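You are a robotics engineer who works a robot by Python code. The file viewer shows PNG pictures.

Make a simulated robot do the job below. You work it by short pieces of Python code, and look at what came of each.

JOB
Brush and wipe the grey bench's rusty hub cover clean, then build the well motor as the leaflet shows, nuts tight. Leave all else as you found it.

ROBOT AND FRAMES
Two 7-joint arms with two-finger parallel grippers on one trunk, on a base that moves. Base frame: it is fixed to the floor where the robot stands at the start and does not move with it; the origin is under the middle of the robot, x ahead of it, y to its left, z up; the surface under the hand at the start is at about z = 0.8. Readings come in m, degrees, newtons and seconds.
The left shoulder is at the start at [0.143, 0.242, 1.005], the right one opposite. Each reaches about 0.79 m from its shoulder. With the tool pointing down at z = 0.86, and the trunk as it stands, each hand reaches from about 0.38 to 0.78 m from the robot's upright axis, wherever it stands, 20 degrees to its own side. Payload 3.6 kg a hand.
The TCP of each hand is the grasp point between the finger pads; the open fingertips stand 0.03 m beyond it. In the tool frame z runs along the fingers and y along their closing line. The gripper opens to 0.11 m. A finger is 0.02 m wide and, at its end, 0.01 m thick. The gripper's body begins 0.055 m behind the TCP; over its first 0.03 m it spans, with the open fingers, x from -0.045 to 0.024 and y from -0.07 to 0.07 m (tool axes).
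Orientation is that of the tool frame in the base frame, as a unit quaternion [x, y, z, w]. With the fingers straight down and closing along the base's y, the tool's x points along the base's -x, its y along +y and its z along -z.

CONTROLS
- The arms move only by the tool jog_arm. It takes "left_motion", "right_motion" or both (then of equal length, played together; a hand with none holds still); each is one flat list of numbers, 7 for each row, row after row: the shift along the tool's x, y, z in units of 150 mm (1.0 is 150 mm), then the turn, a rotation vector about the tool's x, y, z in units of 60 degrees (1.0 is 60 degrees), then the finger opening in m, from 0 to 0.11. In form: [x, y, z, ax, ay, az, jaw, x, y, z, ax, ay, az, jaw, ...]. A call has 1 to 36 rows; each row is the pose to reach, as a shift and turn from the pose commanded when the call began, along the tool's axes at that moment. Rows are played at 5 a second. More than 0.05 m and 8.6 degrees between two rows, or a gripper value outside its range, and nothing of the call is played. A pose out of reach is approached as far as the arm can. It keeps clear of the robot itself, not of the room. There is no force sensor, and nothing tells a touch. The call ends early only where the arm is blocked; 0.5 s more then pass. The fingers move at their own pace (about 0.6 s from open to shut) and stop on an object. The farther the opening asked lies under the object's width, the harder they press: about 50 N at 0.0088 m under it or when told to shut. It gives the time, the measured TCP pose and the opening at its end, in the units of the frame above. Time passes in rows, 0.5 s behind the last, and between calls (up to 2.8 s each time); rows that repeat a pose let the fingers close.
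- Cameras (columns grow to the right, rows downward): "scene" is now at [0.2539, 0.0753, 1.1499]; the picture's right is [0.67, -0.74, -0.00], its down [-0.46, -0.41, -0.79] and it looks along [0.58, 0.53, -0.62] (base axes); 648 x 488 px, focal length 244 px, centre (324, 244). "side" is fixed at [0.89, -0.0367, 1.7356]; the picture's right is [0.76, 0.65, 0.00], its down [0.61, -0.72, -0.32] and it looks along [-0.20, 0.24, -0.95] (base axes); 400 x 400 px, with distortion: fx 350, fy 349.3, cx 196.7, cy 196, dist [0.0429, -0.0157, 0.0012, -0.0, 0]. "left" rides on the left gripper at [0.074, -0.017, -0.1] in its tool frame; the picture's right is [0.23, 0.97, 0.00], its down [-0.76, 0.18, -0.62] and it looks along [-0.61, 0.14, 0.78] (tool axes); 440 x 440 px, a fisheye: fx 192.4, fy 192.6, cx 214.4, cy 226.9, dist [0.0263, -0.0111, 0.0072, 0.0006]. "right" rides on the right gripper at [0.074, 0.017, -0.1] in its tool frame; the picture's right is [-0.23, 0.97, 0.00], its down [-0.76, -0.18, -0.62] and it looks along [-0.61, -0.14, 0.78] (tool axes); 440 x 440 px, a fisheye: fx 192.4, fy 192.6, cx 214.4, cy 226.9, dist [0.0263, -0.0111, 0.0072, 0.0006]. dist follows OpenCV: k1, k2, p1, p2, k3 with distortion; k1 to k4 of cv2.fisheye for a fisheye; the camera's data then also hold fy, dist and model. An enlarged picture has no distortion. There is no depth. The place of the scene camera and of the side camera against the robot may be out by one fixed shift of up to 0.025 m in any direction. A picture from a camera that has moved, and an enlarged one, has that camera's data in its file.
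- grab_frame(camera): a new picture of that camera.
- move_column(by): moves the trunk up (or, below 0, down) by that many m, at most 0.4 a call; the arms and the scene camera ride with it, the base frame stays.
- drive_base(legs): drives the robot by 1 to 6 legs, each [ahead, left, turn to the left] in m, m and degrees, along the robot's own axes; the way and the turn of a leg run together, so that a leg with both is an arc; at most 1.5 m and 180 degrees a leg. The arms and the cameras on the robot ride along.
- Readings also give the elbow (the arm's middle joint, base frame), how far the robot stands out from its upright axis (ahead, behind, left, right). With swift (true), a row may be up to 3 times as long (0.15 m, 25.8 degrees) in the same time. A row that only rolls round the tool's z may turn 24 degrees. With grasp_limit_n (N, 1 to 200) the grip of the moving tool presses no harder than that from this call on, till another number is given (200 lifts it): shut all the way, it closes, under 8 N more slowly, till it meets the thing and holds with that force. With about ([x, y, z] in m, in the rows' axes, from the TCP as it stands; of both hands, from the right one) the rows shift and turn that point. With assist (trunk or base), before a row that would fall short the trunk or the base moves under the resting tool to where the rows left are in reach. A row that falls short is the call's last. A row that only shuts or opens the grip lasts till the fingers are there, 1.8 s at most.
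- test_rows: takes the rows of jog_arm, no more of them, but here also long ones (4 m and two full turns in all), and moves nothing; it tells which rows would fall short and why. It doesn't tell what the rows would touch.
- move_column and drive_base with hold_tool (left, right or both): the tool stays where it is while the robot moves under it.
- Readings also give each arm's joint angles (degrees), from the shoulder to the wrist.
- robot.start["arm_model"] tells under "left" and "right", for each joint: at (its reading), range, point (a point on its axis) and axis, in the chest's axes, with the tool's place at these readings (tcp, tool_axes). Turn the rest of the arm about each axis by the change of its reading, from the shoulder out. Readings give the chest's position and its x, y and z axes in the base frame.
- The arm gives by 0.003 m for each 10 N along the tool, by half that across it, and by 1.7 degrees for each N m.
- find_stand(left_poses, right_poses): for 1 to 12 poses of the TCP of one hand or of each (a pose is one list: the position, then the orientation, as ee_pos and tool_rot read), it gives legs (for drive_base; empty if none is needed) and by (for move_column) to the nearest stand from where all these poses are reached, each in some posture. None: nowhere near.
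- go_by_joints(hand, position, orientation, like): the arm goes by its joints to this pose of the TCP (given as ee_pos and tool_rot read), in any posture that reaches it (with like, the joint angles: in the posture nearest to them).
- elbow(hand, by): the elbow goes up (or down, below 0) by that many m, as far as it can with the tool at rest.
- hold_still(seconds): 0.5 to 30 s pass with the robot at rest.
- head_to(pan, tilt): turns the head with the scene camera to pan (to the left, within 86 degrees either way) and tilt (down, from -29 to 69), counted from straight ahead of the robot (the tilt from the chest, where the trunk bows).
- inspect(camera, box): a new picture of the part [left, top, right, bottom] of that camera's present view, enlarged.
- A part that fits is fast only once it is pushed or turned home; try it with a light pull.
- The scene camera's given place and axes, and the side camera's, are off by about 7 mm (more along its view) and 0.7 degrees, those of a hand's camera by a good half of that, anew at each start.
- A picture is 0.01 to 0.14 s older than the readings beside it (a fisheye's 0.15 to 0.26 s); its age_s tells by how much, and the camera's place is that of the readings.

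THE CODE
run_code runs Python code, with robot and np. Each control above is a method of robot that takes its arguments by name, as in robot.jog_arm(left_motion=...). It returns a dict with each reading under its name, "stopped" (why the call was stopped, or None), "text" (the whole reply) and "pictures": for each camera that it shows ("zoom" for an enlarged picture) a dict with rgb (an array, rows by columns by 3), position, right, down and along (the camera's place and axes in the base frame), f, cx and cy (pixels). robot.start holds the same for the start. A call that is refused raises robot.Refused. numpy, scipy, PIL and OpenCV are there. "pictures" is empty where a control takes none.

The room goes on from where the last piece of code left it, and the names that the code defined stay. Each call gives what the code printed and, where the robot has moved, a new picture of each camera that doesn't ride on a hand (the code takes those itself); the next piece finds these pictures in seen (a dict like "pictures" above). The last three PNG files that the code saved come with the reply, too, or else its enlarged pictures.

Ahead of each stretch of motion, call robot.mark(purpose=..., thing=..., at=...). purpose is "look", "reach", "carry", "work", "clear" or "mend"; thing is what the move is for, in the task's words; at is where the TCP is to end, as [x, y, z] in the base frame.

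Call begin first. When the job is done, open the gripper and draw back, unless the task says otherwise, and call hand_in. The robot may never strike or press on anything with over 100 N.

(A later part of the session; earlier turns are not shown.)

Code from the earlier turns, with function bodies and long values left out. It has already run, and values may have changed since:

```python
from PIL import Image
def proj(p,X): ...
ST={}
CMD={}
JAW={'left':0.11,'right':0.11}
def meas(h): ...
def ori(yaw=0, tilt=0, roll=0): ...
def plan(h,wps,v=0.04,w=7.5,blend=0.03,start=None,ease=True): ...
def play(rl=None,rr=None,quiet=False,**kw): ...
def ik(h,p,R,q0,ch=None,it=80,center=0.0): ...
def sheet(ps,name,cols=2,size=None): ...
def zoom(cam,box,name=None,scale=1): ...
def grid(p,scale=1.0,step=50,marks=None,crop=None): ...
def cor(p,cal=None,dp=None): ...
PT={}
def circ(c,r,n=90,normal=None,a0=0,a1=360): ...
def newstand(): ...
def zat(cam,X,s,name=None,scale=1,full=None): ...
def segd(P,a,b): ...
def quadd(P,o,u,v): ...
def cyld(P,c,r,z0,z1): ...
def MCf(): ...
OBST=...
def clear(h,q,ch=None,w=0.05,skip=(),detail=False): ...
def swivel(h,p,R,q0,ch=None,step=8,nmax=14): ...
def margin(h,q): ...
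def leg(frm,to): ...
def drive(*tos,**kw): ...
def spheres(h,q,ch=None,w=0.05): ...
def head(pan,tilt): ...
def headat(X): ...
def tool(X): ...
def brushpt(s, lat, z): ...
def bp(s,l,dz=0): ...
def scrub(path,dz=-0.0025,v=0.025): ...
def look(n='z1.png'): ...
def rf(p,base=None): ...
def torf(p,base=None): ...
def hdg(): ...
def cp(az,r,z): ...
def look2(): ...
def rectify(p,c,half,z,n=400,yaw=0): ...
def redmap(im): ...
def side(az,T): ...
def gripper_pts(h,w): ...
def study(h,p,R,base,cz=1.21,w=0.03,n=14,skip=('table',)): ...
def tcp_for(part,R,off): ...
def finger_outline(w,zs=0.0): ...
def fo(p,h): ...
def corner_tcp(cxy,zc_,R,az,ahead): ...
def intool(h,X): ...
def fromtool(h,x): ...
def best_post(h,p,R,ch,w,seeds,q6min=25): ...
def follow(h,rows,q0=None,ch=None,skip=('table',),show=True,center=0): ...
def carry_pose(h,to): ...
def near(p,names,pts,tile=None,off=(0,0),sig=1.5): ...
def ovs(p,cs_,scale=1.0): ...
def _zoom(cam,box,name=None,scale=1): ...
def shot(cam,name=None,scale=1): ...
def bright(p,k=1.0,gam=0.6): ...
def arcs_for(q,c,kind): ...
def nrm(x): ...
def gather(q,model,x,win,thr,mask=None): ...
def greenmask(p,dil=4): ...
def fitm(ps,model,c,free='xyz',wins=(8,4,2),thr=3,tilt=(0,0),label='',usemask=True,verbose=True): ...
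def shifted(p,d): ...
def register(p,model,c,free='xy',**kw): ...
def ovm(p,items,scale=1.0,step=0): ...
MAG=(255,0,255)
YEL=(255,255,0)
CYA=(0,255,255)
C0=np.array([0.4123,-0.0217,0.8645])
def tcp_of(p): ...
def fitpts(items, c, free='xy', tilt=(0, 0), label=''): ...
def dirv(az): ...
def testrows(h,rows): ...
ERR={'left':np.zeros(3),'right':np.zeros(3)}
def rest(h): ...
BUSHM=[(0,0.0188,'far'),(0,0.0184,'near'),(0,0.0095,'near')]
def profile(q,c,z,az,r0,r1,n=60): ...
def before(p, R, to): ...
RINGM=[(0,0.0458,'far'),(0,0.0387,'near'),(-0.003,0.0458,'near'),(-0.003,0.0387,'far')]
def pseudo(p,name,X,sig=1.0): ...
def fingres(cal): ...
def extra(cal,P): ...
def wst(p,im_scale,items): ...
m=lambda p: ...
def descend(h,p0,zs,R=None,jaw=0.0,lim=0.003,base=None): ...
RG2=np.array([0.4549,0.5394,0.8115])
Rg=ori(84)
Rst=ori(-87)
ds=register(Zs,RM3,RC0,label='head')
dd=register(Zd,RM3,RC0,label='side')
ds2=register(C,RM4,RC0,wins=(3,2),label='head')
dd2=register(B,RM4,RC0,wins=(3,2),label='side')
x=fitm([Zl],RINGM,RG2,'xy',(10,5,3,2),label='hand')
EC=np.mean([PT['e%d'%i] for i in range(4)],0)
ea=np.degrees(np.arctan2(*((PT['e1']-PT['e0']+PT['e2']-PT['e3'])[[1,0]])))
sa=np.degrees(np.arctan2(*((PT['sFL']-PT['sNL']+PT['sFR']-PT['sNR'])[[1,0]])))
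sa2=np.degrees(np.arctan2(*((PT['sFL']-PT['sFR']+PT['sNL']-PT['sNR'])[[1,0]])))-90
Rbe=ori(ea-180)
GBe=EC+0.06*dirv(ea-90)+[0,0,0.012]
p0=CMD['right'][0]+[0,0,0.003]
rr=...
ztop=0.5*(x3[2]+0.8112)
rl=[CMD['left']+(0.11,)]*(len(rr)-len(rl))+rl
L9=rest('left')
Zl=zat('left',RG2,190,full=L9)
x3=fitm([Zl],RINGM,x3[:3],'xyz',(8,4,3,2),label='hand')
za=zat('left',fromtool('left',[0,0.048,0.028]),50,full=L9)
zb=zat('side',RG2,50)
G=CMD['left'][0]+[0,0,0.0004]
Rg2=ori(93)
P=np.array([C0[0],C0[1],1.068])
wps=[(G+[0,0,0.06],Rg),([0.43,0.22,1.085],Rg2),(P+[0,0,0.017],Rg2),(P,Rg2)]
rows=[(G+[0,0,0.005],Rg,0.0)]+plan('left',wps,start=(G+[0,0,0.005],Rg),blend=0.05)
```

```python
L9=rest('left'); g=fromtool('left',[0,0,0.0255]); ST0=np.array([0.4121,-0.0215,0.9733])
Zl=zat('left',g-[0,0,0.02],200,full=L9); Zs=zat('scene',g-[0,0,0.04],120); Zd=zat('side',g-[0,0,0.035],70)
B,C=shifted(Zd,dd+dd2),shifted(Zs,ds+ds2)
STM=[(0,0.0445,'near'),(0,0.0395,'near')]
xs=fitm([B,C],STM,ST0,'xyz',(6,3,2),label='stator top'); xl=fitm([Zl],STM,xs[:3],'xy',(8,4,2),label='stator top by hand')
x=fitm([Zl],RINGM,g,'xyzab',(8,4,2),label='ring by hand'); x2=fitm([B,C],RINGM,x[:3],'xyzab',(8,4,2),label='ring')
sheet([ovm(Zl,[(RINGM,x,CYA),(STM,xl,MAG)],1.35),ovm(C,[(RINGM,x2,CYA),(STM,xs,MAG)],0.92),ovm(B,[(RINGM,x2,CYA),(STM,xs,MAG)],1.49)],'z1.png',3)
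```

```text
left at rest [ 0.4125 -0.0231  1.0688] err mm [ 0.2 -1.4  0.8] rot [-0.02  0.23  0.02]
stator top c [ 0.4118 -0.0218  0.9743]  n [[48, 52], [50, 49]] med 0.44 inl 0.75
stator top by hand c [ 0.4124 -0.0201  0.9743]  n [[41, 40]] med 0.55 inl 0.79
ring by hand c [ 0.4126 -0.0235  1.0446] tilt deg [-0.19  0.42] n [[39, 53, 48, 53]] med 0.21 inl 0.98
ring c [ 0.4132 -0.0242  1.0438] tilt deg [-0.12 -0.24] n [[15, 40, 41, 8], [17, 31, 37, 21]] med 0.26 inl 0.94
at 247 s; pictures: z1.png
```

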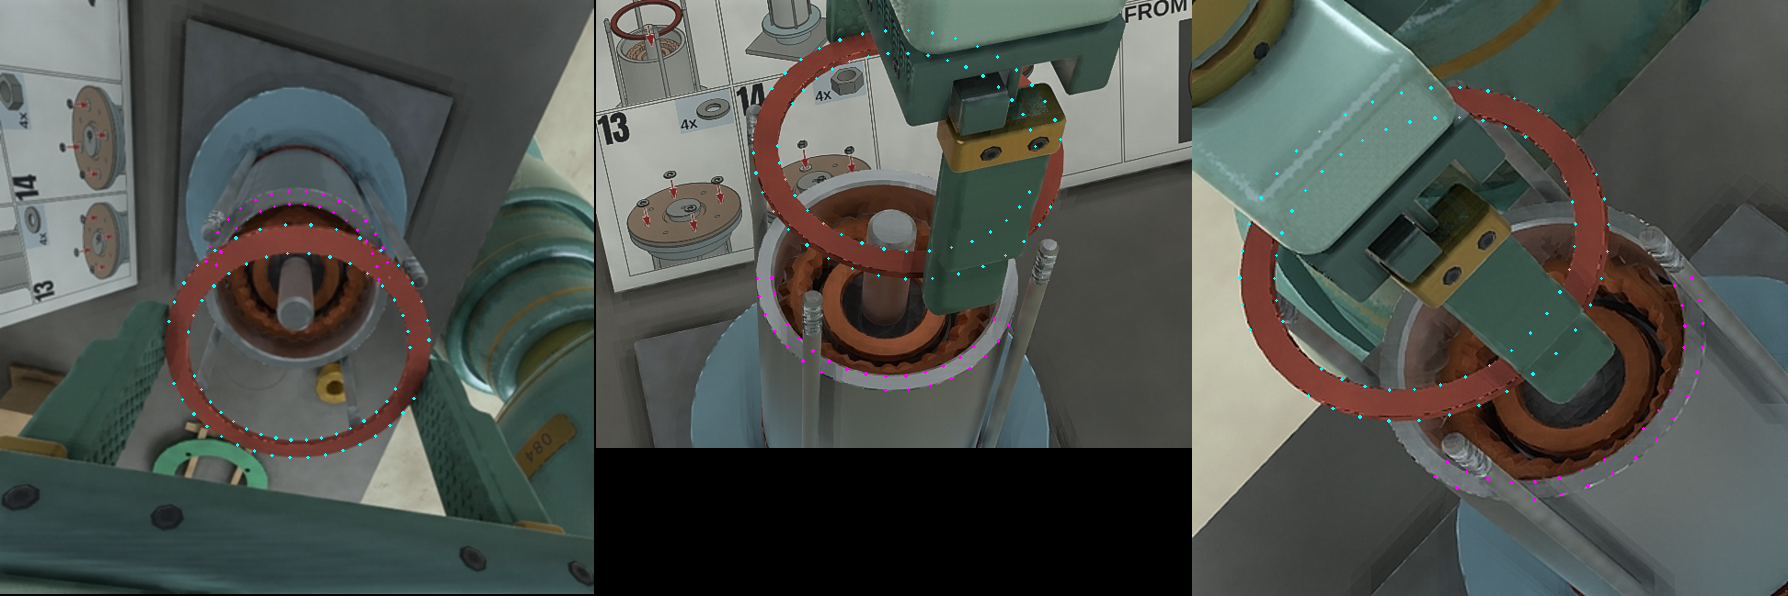

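```python
p0=CMD['left'][0]+[-0.0009,0.0024,0]
descend('left',p0,[(-0.001,-0.007,-0.016,-0.03,-0.045,-0.056,-0.0605)]); newstand()
```

```text
left t=248.7 pos [ 0.412  -0.0194  1.0072] err mm [ 0.6 -0.1 -0.3] rot err [ 0.07  0.25 -0.08] w 0.091 q [89.6, 1.8, -85.7, 97.4, -135.7, 116.6, -26.0]
at 249 s; pictures: scene, side
```

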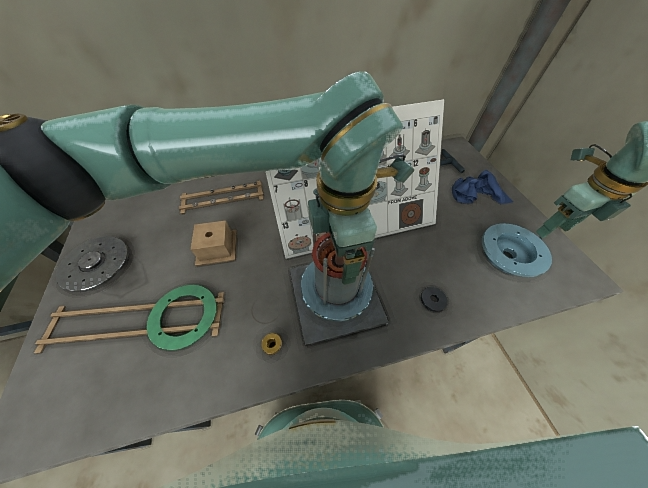

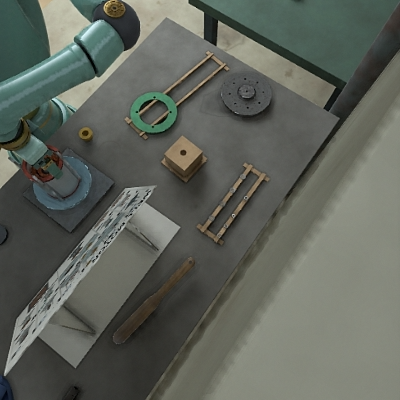

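```python
L9=rest('left'); g=fromtool('left',[0,0,0.0245]); ST0=xs[:3].copy()
Zl=zat('left',g,200,full=L9); Zs=zat('scene',g,100); Zd=zat('side',g,60)
B,C=shifted(Zd,dd+dd2),shifted(Zs,ds+ds2)
x=fitm([Zl],RINGM,g,'xyz',(8,4,2),label='ring by hand'); x2=fitm([B,C],RINGM[:2],x[:3],'xyz',(6,4,2),label='ring')
SN=[(0,0.0445,'near60')]
xs=fitm([B,C],SN,ST0,'xyz',(2,1.5),label='stator top'); print((x2[:3]-ST0)*1000)
sheet([ovm(Zl,[(RINGM,x,CYA)],1.35),ovm(C,[(RINGM[:2],x2,CYA),(SN,ST0,MAG)],0.92),ovm(B,[(RINGM[:2],x2,CYA),(SN,ST0,MAG)],1.49)],'z1.png',3)
```

```text
left at rest [ 0.4113 -0.0176  1.0092] err mm [-0.1  1.7  1.7] rot [-0.04  0.17  0.04]
ring by hand c [ 0.4114 -0.0178  0.9847]  n [[49, 52, 48, 52]] med 0.28 inl 0.94
ring c [ 0.4112 -0.0196  0.983 ]  n [[20, 38], [15, 28]] med 0.31 inl 0.86
stator top c [ 0.4118 -0.0213  0.9737]  n [[26], [19]] med 0.34 inl 0.89
[-0.6215  2.1672  8.6961]
at 249 s; pictures: z1.png
```

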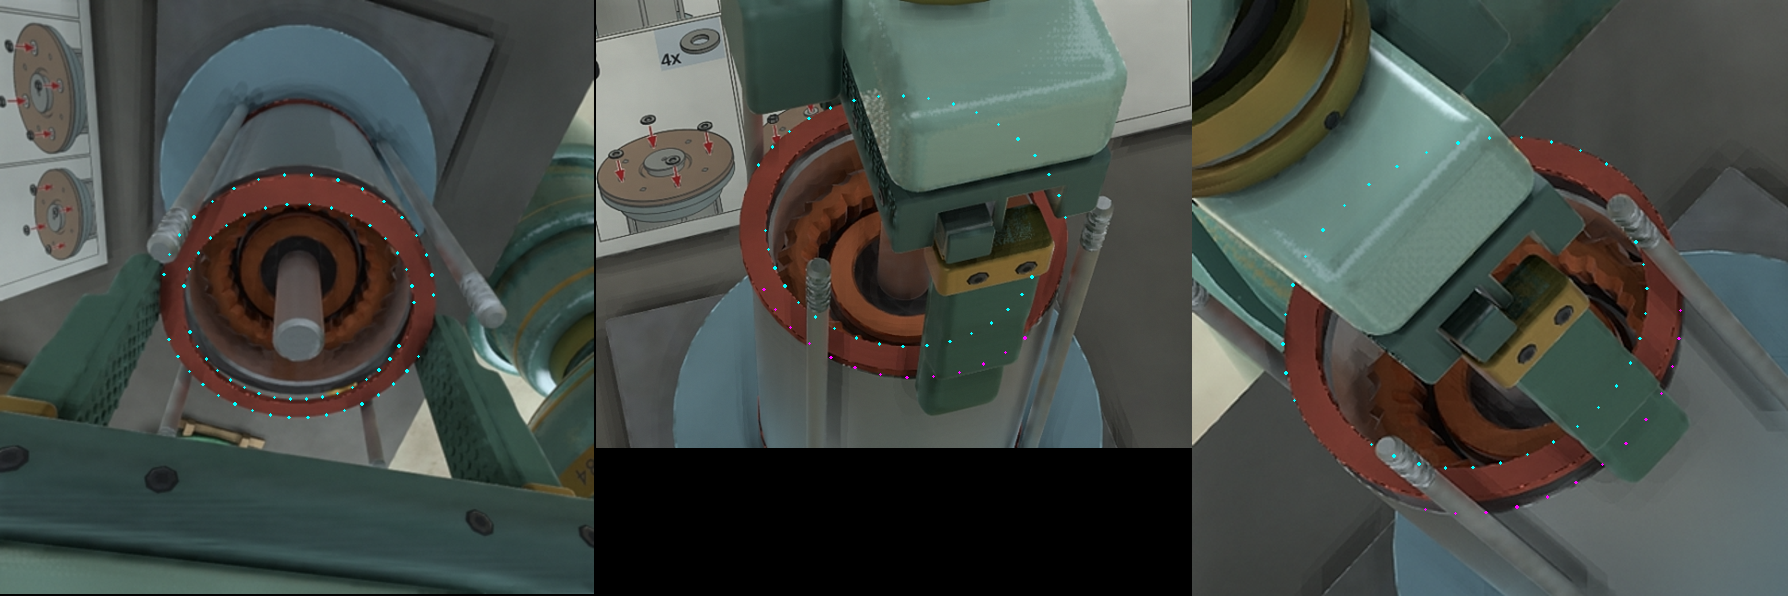

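```python
p0=CMD['left'][0]+[0.0007,-0.0019,0]; R_=CMD['left'][1]
descend('left',p0,[(-0.0005,-0.0025,-0.0045,-0.006)])
robot.mark(purpose='clear',thing='red ring',at=[0.36,0.12,1.07])
p1=CMD['left'][0]; play(rl=[(p1,R_,0.101)]*2); newstand()
```

```text
left t=249.7 pos [ 0.4125 -0.0219  1.002 ] err mm [ 0.4 -0.7  0.5] rot err [ 0.16  0.17 -0.08] w 0.091 q [89.2, 1.4, -86.2, 96.6, -135.9, 115.9, -26.0]
left t=250.4 pos [ 0.4117 -0.0221  1.0013] err mm [-0.4 -0.9 -0.2] rot err [ 0.07  0.25 -0.08] w 0.101 q [89.2, 1.5, -86.2, 96.7, -135.9, 115.9, -26.0]
at 250 s; pictures: scene, side
```

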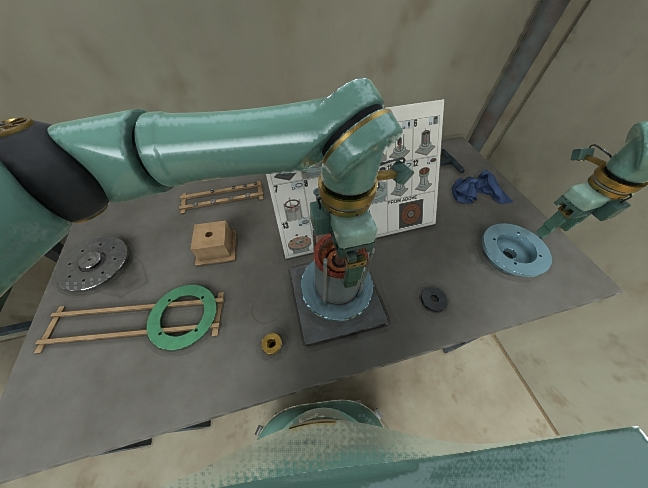

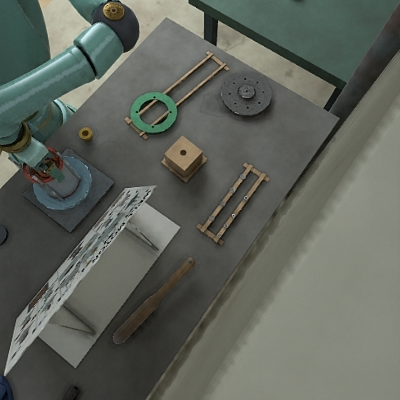

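```python
L9=rest('left'); g=ST0+[0,0,0.003]
Zl=zat('left',g,200,full=L9); Zs=zat('scene',g,100); Zd=zat('side',g,60)
B,C=shifted(Zd,dd+dd2),shifted(Zs,ds+ds2)
x2=fitm([B,C],RINGM[:2],g,'xyzab',(6,4,2),label='ring'); print((x2[:3]-ST0)*1000)
sheet([grid(Zl,1.35,0),ovm(C,[(RINGM[:2],x2,CYA)],0.92),ovm(B,[(RINGM[:2],x2,CYA)],1.49)],'z1.png',3)
```

```text
left at rest [ 0.4139 -0.0209  1.002 ] err mm [1.8 0.3 0.5] rot [-0.05  0.17 -0.03]
ring c [ 0.4125 -0.0223  0.9774] tilt deg [-0.09 -0.17] n [[22, 37], [16, 28]] med 0.32 inl 0.85
[ 0.6371 -0.4819  3.1599]
at 250 s; pictures: z1.png
```

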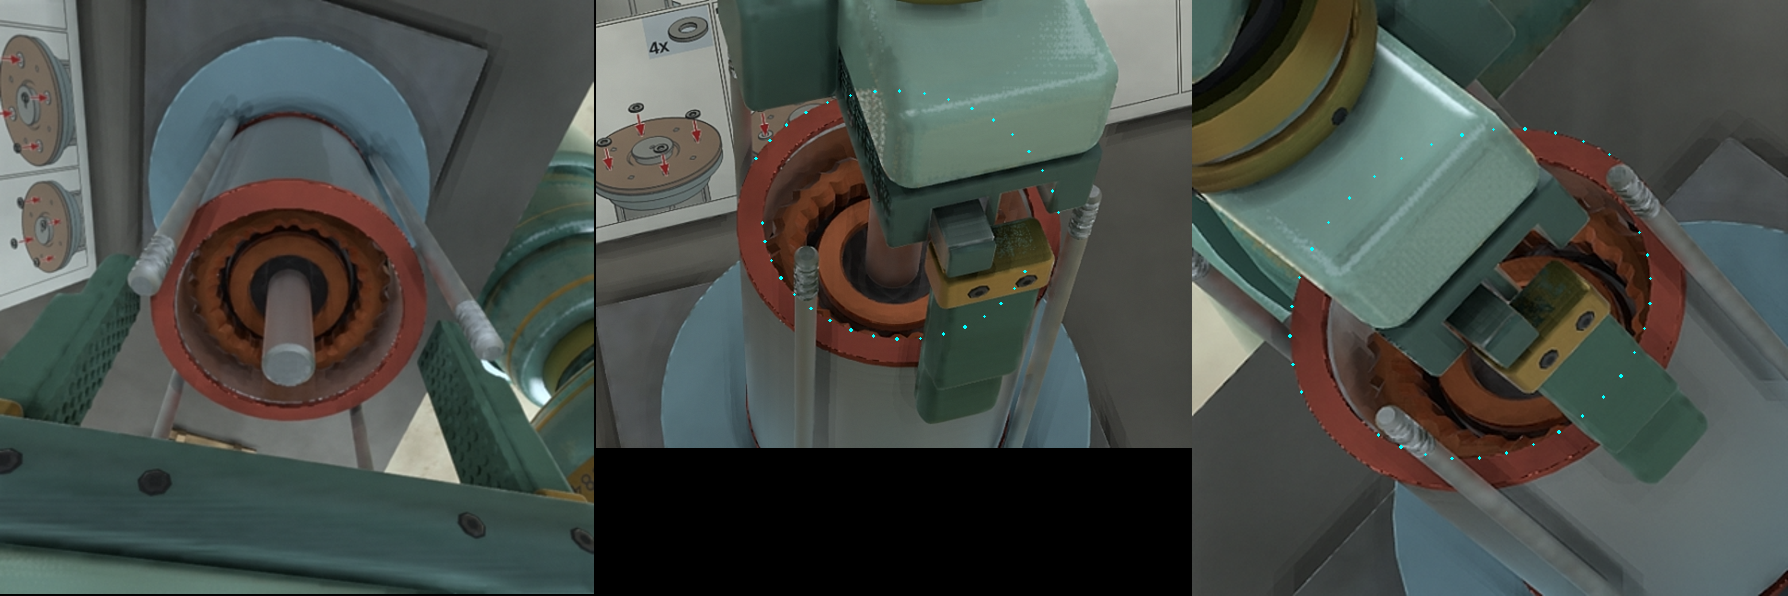

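```python
R9=rest('right'); Zr=zat('right',EC,190,full=R9)
BELM=[(0,0.0748,'all'),(0,0.045,'all')]
x=fitm([Zr],BELM,EC,'xy',(8,4,2),label='bell'); x3=fitm([Zr],BELM,x[:3],'xyz',(3,2),label='bell')
def holes_of(c,ang,n=4,r=0.0509): return np.array([np.array(c)+r*dirv(ang+45+360/n*k) for k in range(n)])
Hs=holes_of(x[:3],ea)
Zs=zat('scene',EC,100)
sheet([grid(Zr,1.8,0,[proj(cor(Zr),Hs),(proj(cor(Zr),circ(x[:3]-[0,0,0.010],0.075,40)),CYA),(proj(cor(Zr),circ(x[:3]-[0,0,0.024],0.045,40)),YEL)]),grid(Zs,1.6,0,[(proj(cor(Zs),circ(x[:3]-[0,0,0.010],0.075,40)),CYA),(proj(cor(Zs),circ(x[:3]-[0,0,0.024],0.045,40)),YEL)])],'z1.png')
```

```text
right at rest [ 0.4326 -0.5308  0.9156] err mm [-3.   0.5  1.5] rot [ 0.1  -0.04  0.  ]
bell c [ 0.4305 -0.4721  0.842 ]  n [[106, 100]] med 0.73 inl 0.66
bell c [ 0.4304 -0.4715  0.8407]  n [[105, 101]] med 0.24 inl 0.93
at 250 s; pictures: none, as the robot has not moved
```

```python
a=shot('side');b=shot('scene');c=shot('right');d=shot('left')
sheet([a,b,c,d],'s1.png',cols=2,size=700)
```

```text
at 250 s; pictures: s1.png
```

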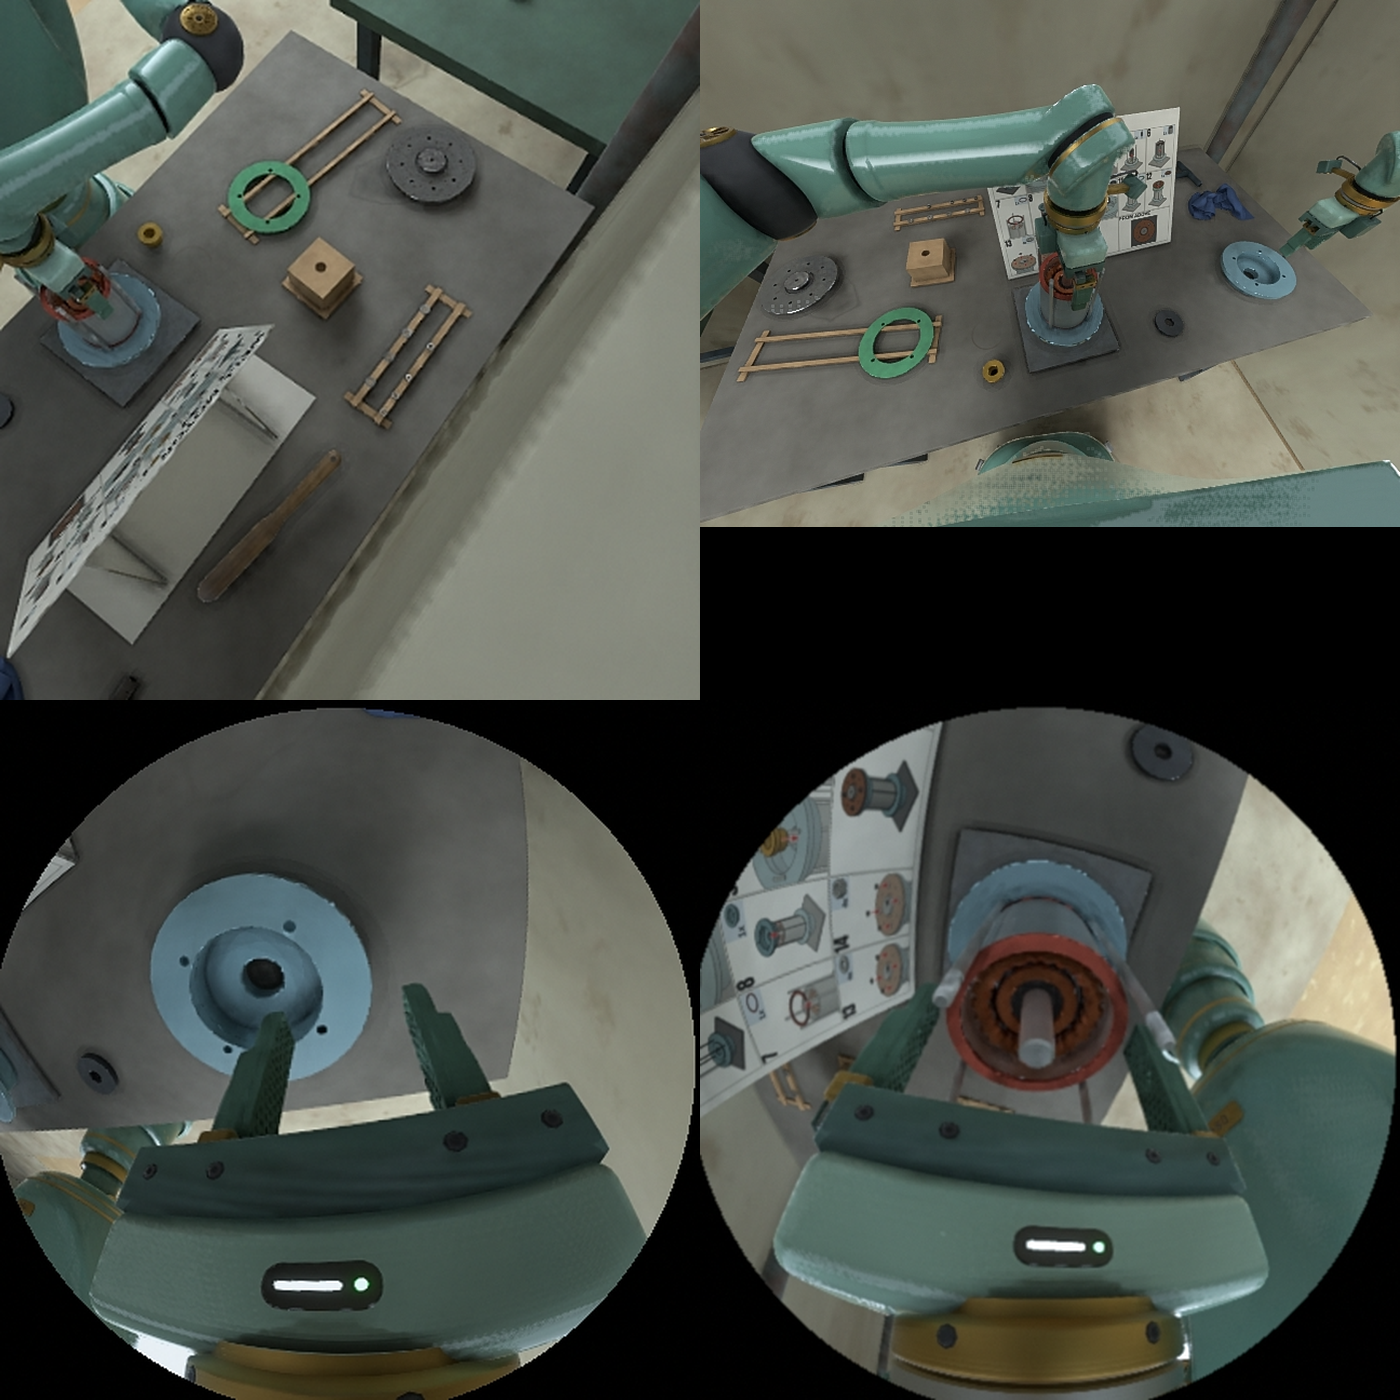

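```python
pr=rest('right')
print(ERR, meas('right')[0], x3)
z=zat('right',x3[:3],170,full=pr)
print(z['rgb'].shape)
q=cor(z)
H=holes_of(x3[:3],ea)
im=ovm(z,[(BELM,x3,'red')],scale=1000/z['rgb'].shape[1])
print(type(im))
print(proj(q,H)*1000/z['rgb'].shape[1])
(im if isinstance(im,Image.Image) else Image.fromarray(np.asarray(im))).save('z1.png')
```

```text
right at rest [ 0.4326 -0.5308  0.9156] err mm [-3.   0.5  1.5] rot [ 0.1  -0.04  0.  ]
{'left': array([0.0018, 0.0003, 0.0005]), 'right': array([-0.003 ,  0.0005,  0.0015])} [ 0.4326 -0.5308  0.9156] [ 0.4304 -0.4715  0.8407  0.      0.    ]
(440, 440, 3)
<class 'numpy.ndarray'>
[[388.5617 478.7905]
 [544.8288 744.5323]
 [804.8149 693.2332]
 [709.2468 396.3612]]
at 250 s; pictures: z1.png
```

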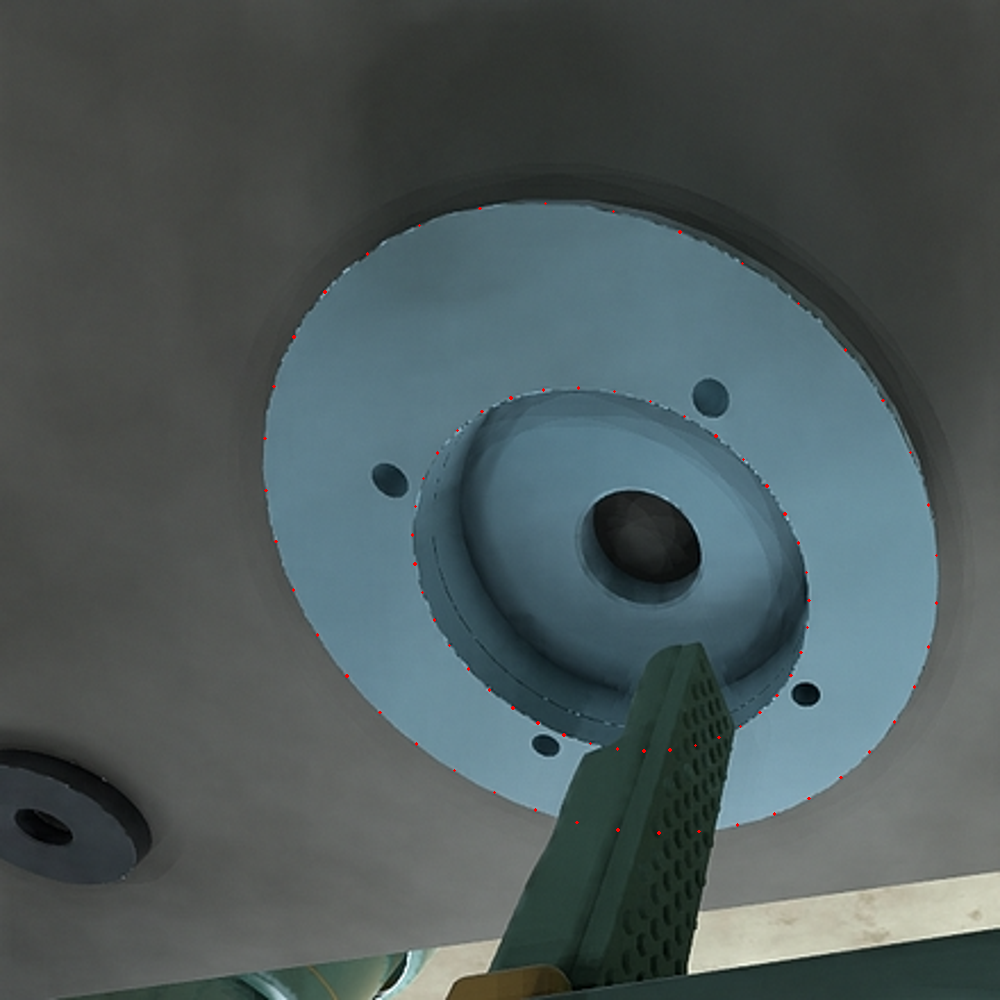

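```python
C0=np.array([0.4123,-0.0217,0.0]) if len(np.atleast_1d(C0))<2 else C0
print(C0)
OBST['stator']=lambda P:cyld(P,[0.4123,-0.0217],0.046,0.8,0.978)
B2=np.array([0.332,0.127,0.822])
pl=CMD['left'][0]
Rb2=ori(200)
wl=[(pl+[0,0,0.085],None,None),(np.array([0.345,0.115,1.075]),ori(170),0.07),(B2*[1,1,0]+[0,0,0.90],Rb2,0.06)]
rl=plan('left',wl)
print(len(rl)); follow('left',rl)
GB=x3[:3]+0.0593*dirv(ea-90)+[0,0,0.012]
print(GB, ea)
Rbm=ori(2.95-180)
TB=np.array([0.4125,-0.0222,1.01])+0.0593*dirv(2.95-90)+[0,0,0.012]
rr=plan('right',[(GB,Rbe,0.055),(GB+[0,0,0.1],None,0.03),(TB+[0,-0.16,0.09],Rbm),(TB+[0,0,0.09],Rbm),(TB,Rbm)])
follow('right',rr,skip=('table','bell'))
print(testrows('right',rr[:36]))
```

```text
[ 0.4123 -0.0217  0.8645]
18
end q [  63.   27.  -86.  130. -164.  125.   81.] min margin 0 max err 0.0009 {'studs': (0.021, 0.085), 'flange': (0.055, 0.2), 'stator': (0.017, 0.118)}
[ 0.4359 -0.5305  0.8527] 5.2978687989443936
end q [  84.   37.  -76.  122. -140.  126.   31.] min margin 22 max err 0.0000 {'studs': (0.023, 0.136), 'stator': (0.014, 0.186)}
right right hand would fall short: row 17, 18, 19, 20 (row 17: the arm would meet the other arm; short by 0.036 m and 0.0 degrees; the last pose is in reach with the trunk moved by 0.15 m; with assist the robot looks for a place from which the rows are in reach)
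False
at 250 s; pictures: scene, side
```

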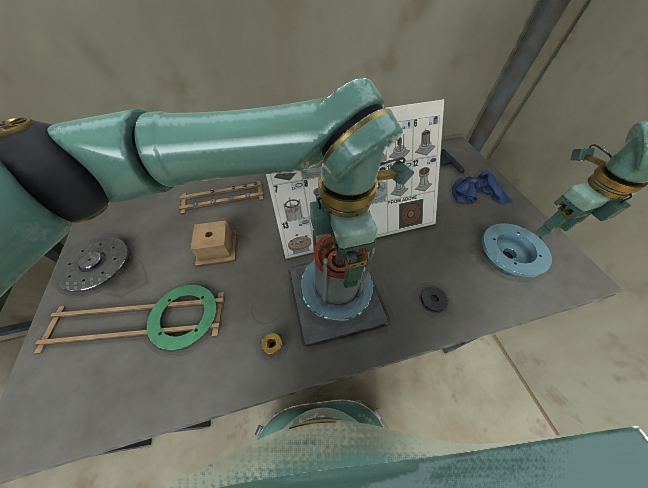

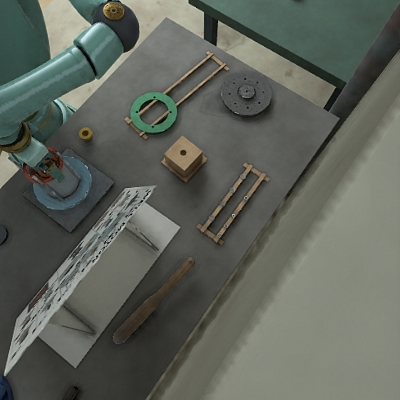

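```python
wl=[(pl+[0,0,0.08],None,None),(np.array([0.40,0.135,1.07]),ori(140),0.08),(B2*[1,1,0]+[0,0,0.90],Rb2,0.06)]
rl=plan('left',wl)
print(len(rl)); 
q=np.array(ST['left_joint angles'],float)
for r_ in rl:
    q,e,m=ik('left',r_[0],r_[1],q,None,it=14,center=0); print(np.round(r_[0],3),np.round(q),round(m))
follow('left',rl)
print(testrows('left',rl))
print([ (j['range']) for j in robot.start['arm_model']['left']['joints']] if 'joints' in robot.start['arm_model']['left'] else robot.start['arm_model']['left'].keys())
```

```text
18
[ 0.412 -0.021  1.023] [  92.    1.  -85.   97. -134.  118.  -27.] 24
[ 0.412 -0.021  1.058] [  96.    1.  -82.   97. -132.  121.  -28.] 24
[ 0.411 -0.01   1.076] [  97.    3.  -81.   99. -131.  123.  -26.] 26
[0.409 0.014 1.079] [  96.    7.  -79.  104. -132.  125.  -19.] 30
[0.408 0.037 1.077] [  95.   11.  -78.  108. -133.  127.  -12.] 31
[0.406 0.061 1.075] [  94.   15.  -77.  113. -134.  128.   -6.] 30
[0.404 0.085 1.074] [  92.   19.  -76.  117. -135.  130.    0.] 27
[0.402 0.109 1.072] [  91.   24.  -74.  121. -136.  132.    6.] 23
[0.399 0.126 1.065] [  89.   27.  -73.  124. -138.  133.   12.] 20
[0.392 0.133 1.051] [  86.   28.  -73.  126. -140.  133.   19.] 18
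[0.384 0.133 1.031] [  82.   28.  -73.  128. -144.  134.   27.] 16
[0.376 0.132 1.011] [  78.   28.  -74.  129. -148.  134.   34.] 15
[0.368 0.131 0.99 ] [  74.   27.  -75.  130. -153.  134.   42.] 11
[0.36 0.13 0.97] [  71.   27.  -76.  131. -157.  134.   49.] 7
[0.352 0.129 0.95 ] [  67.   27.  -77.  131. -162.  134.   56.] 2
[0.344 0.128 0.929] [  64.   27.  -80.  131. -164.  132.   65.] 0
[0.336 0.127 0.909] [  63.   27.  -84.  131. -164.  127.   76.] 0
[0.332 0.127 0.9  ] [  63.   27.  -86.  130. -164.  125.   81.] 0
end q [  63.   27.  -86.  130. -164.  125.   81.] min margin 0 max err 0.0008 {'studs': (0.017, 0.085), 'flange': (0.055, 0.2), 'stator': (0.016, 0.118)}
left every row is in reach
True
dict_keys(['at', 'range', 'point', 'axis', 'slides', 'tcp', 'tool_axes'])
at 250 s; pictures: scene, side
```

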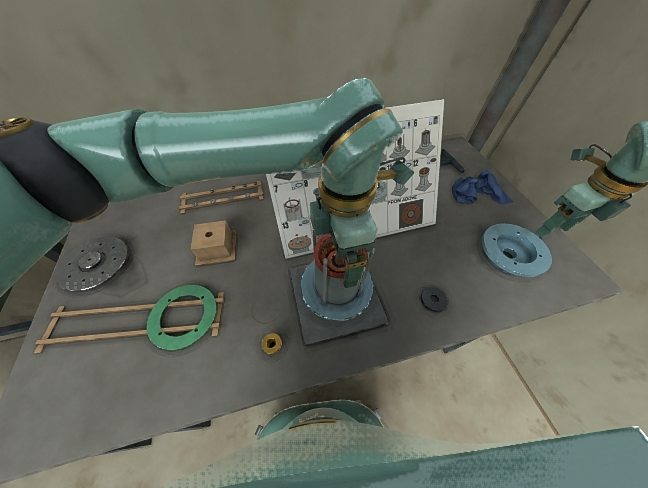

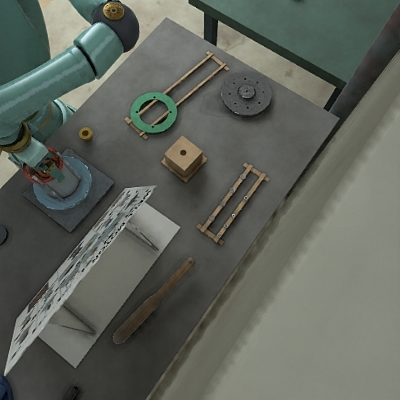

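```python
robot.mark(purpose='reach',thing='end bell',at=[float(v) for v in GB])
tgt=GB-ERR['right']
rr=plan('right',[(tgt+[0,0,0.035],Rbe,0.055),(tgt,Rbe,0.055)],v=0.02)
rr=[(CMD['right'][0],CMD['right'][1],0.055)]*(len(rl)-len(rr))+rr
print(len(rl),len(rr))
r=play(rl=rl,rr=rr)
```

```text
18 18
left t=255.6 pos [0.331  0.1254 0.9016] err mm [-1.  -1.6  1.6] rot err [-0.02  0.11 -0.08] w 0.0595 q [72.8, 27.0, -94.2, 130.6, -153.6, 113.4, 91.5]
right t=255.6 pos [ 0.4396 -0.5329  0.8517] err mm [ 0.7 -1.9  0.6] rot err [ 0.12 -0.11  0.09] w 0.0553 q [67.7, 69.3, -81.6, 65.3, -114.2, 80.7, -38.0]
at 256 s; pictures: scene, side
```

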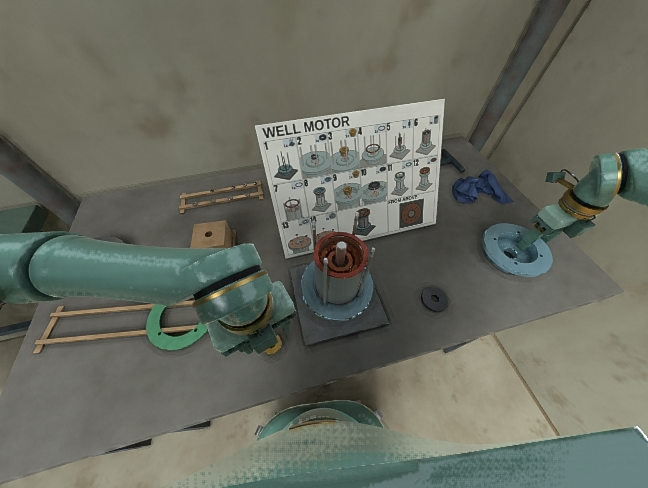

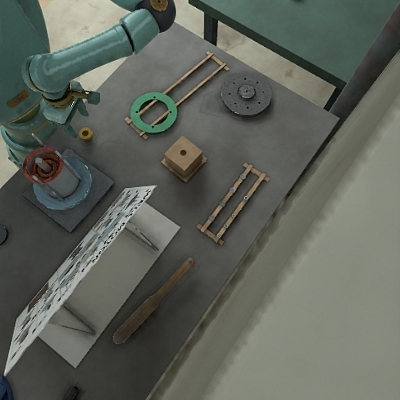

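```python
pr=rest('right'); plf=rest('left')
fs_=shot('scene'); fd_=shot('side')
Zs=zat('scene',[0.412,-0.022,0.97],110,full=fs_); Zd=zat('side',[0.412,-0.022,0.97],90,full=fd_)
a=zoom('scene',[270,160,360,255]); b=zoom('scene',[345,145,440,245])
sheet([a,b],'s1.png',cols=2,size=950)
sheet([Zs,Zd,pr,plf],'s2.png',cols=2,size=800)
```

```text
right at rest [ 0.4389 -0.5317  0.8507] err mm [ 0.  -0.7 -0.5] rot [ 0.1  -0.03 -0.03]
left at rest [0.3314 0.1262 0.9005] err mm [-0.6 -0.8  0.5] rot [ 0.11  0.09 -0.13]
at 256 s; pictures: s1.png, s2.png
```

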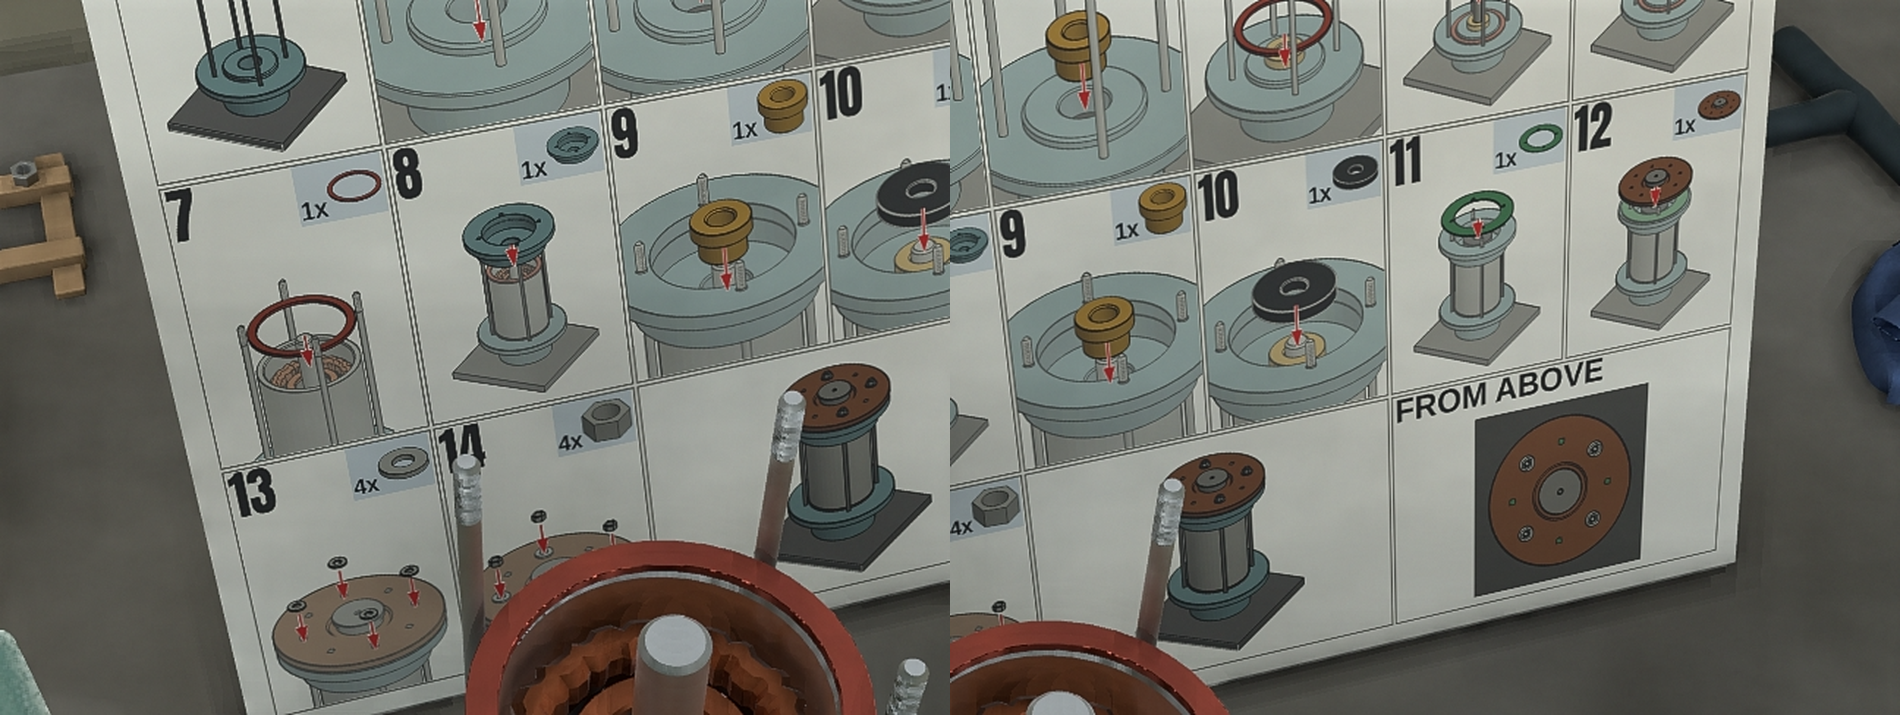

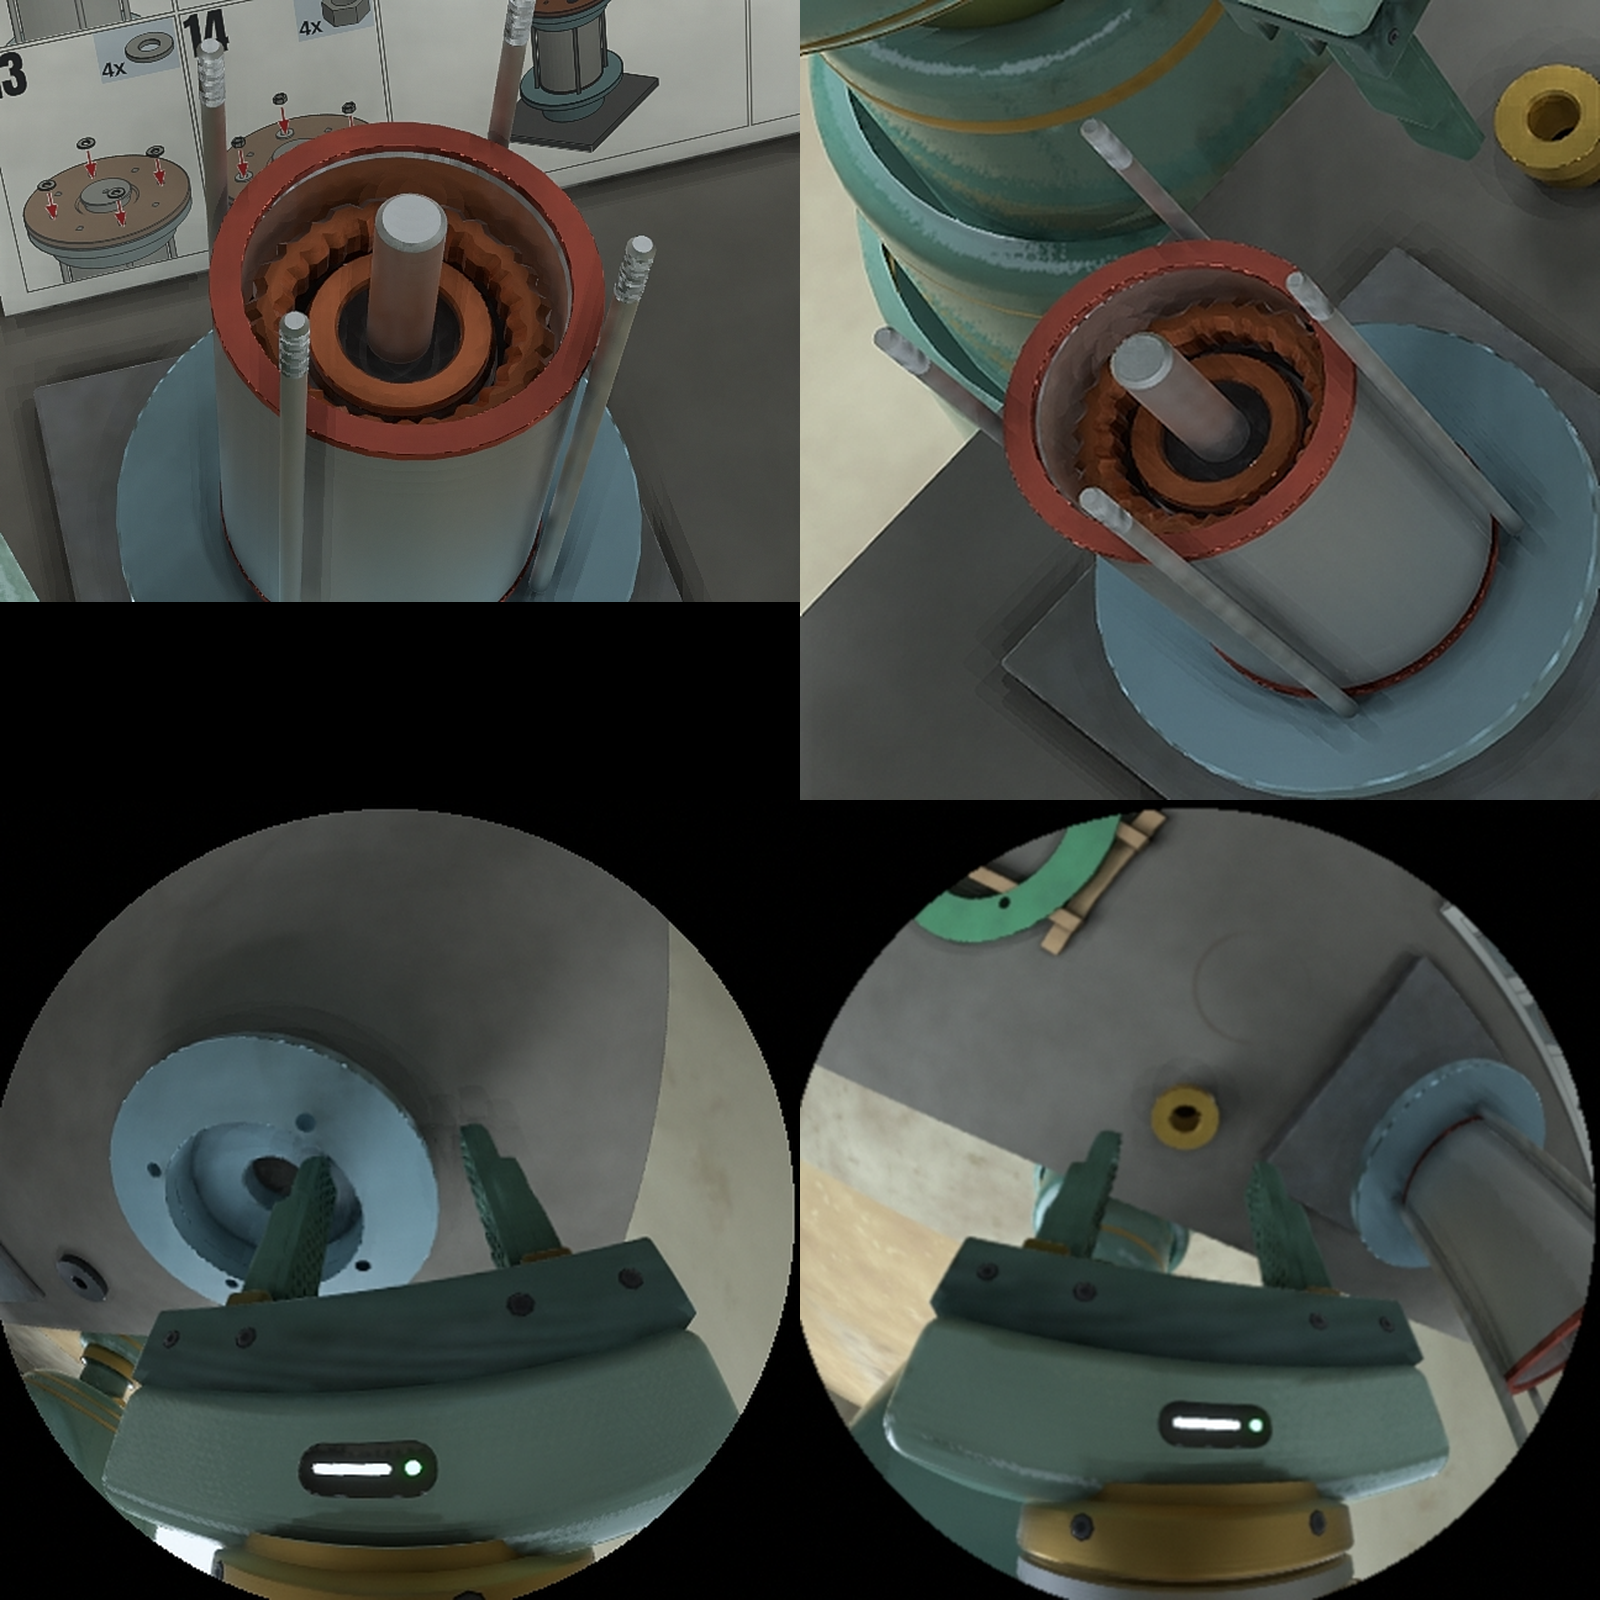

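```python
S4=np.array([PT[k] for k in ('sFL','sFR','sNL','sNR')])
Zs2=shifted(Zs,ds+ds2); Zd2=shifted(Zd,dd+dd2)
print('scene',proj(Zs2,S4)*800/Zs['rgb'].shape[1]); print('side',proj(Zd2,S4)*800/Zd['rgb'].shape[1]+[800,0])
print('shaft',proj(Zs2,[0.413,-0.0224,1.0026])*800/Zs['rgb'].shape[1],proj(Zd2,[0.413,-0.0224,1.0026])*800/Zd['rgb'].shape[1]+[800,0])
print(ds+ds2,dd+dd2, Zs['position'],Zs['rgb'].shape)
z=zat('right',x3[:3],200,full=pr)
x4=fitm([z],BELM,x3[:3],'xyz')
im=ovm(z,[(BELM,x4,'red')],scale=1000/z['rgb'].shape[1]); Image.fromarray(np.asarray(im)).save('z1.png')
print(proj(cor(z),holes_of(x4[:3],ea))*1000/z['rgb'].shape[1])
zb=zat('left',B2,70,full=plf)
xb=fitm([zb],BUSHM,B2,'xy'); print(BUSHM)
im=ovm(zb,[(BUSHM,xb,'red')],scale=700/zb['rgb'].shape[1]); Image.fromarray(np.asarray(im)).save('z2.png')
```

```text
scene [[210.9326  43.7506]
 [525.7889 -15.8344]
 [295.7851 317.0021]
 [641.8352 240.8045]]
side [[1295.3538  282.0714]
 [1086.7858  497.5287]
 [1089.3569  128.4843]
 [ 881.7458  337.2724]]
shaft [[412.2658 212.7691]] [[1136.602   358.4102]]
[-0.0011  0.0005  0.    ] [-0.0003  0.0004  0.    ] [0.1966 0.0557 1.3296] (488, 648, 3)
 c [ 0.4304 -0.4722  0.8402]  n [[91, 97]] med 0.27 inl 0.89
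[[398.0081 383.4325]
 [586.7509 609.3904]
 [842.7942 568.4798]
 [735.004  306.2283]]
 c [0.3313 0.1277 0.822 ]  n [[53, 27, 24]] med 0.34 inl 0.87
[(0, 0.0188, 'far'), (0, 0.0184, 'near'), (0, 0.0095, 'near')]
at 256 s; pictures: z1.png, z2.png
```

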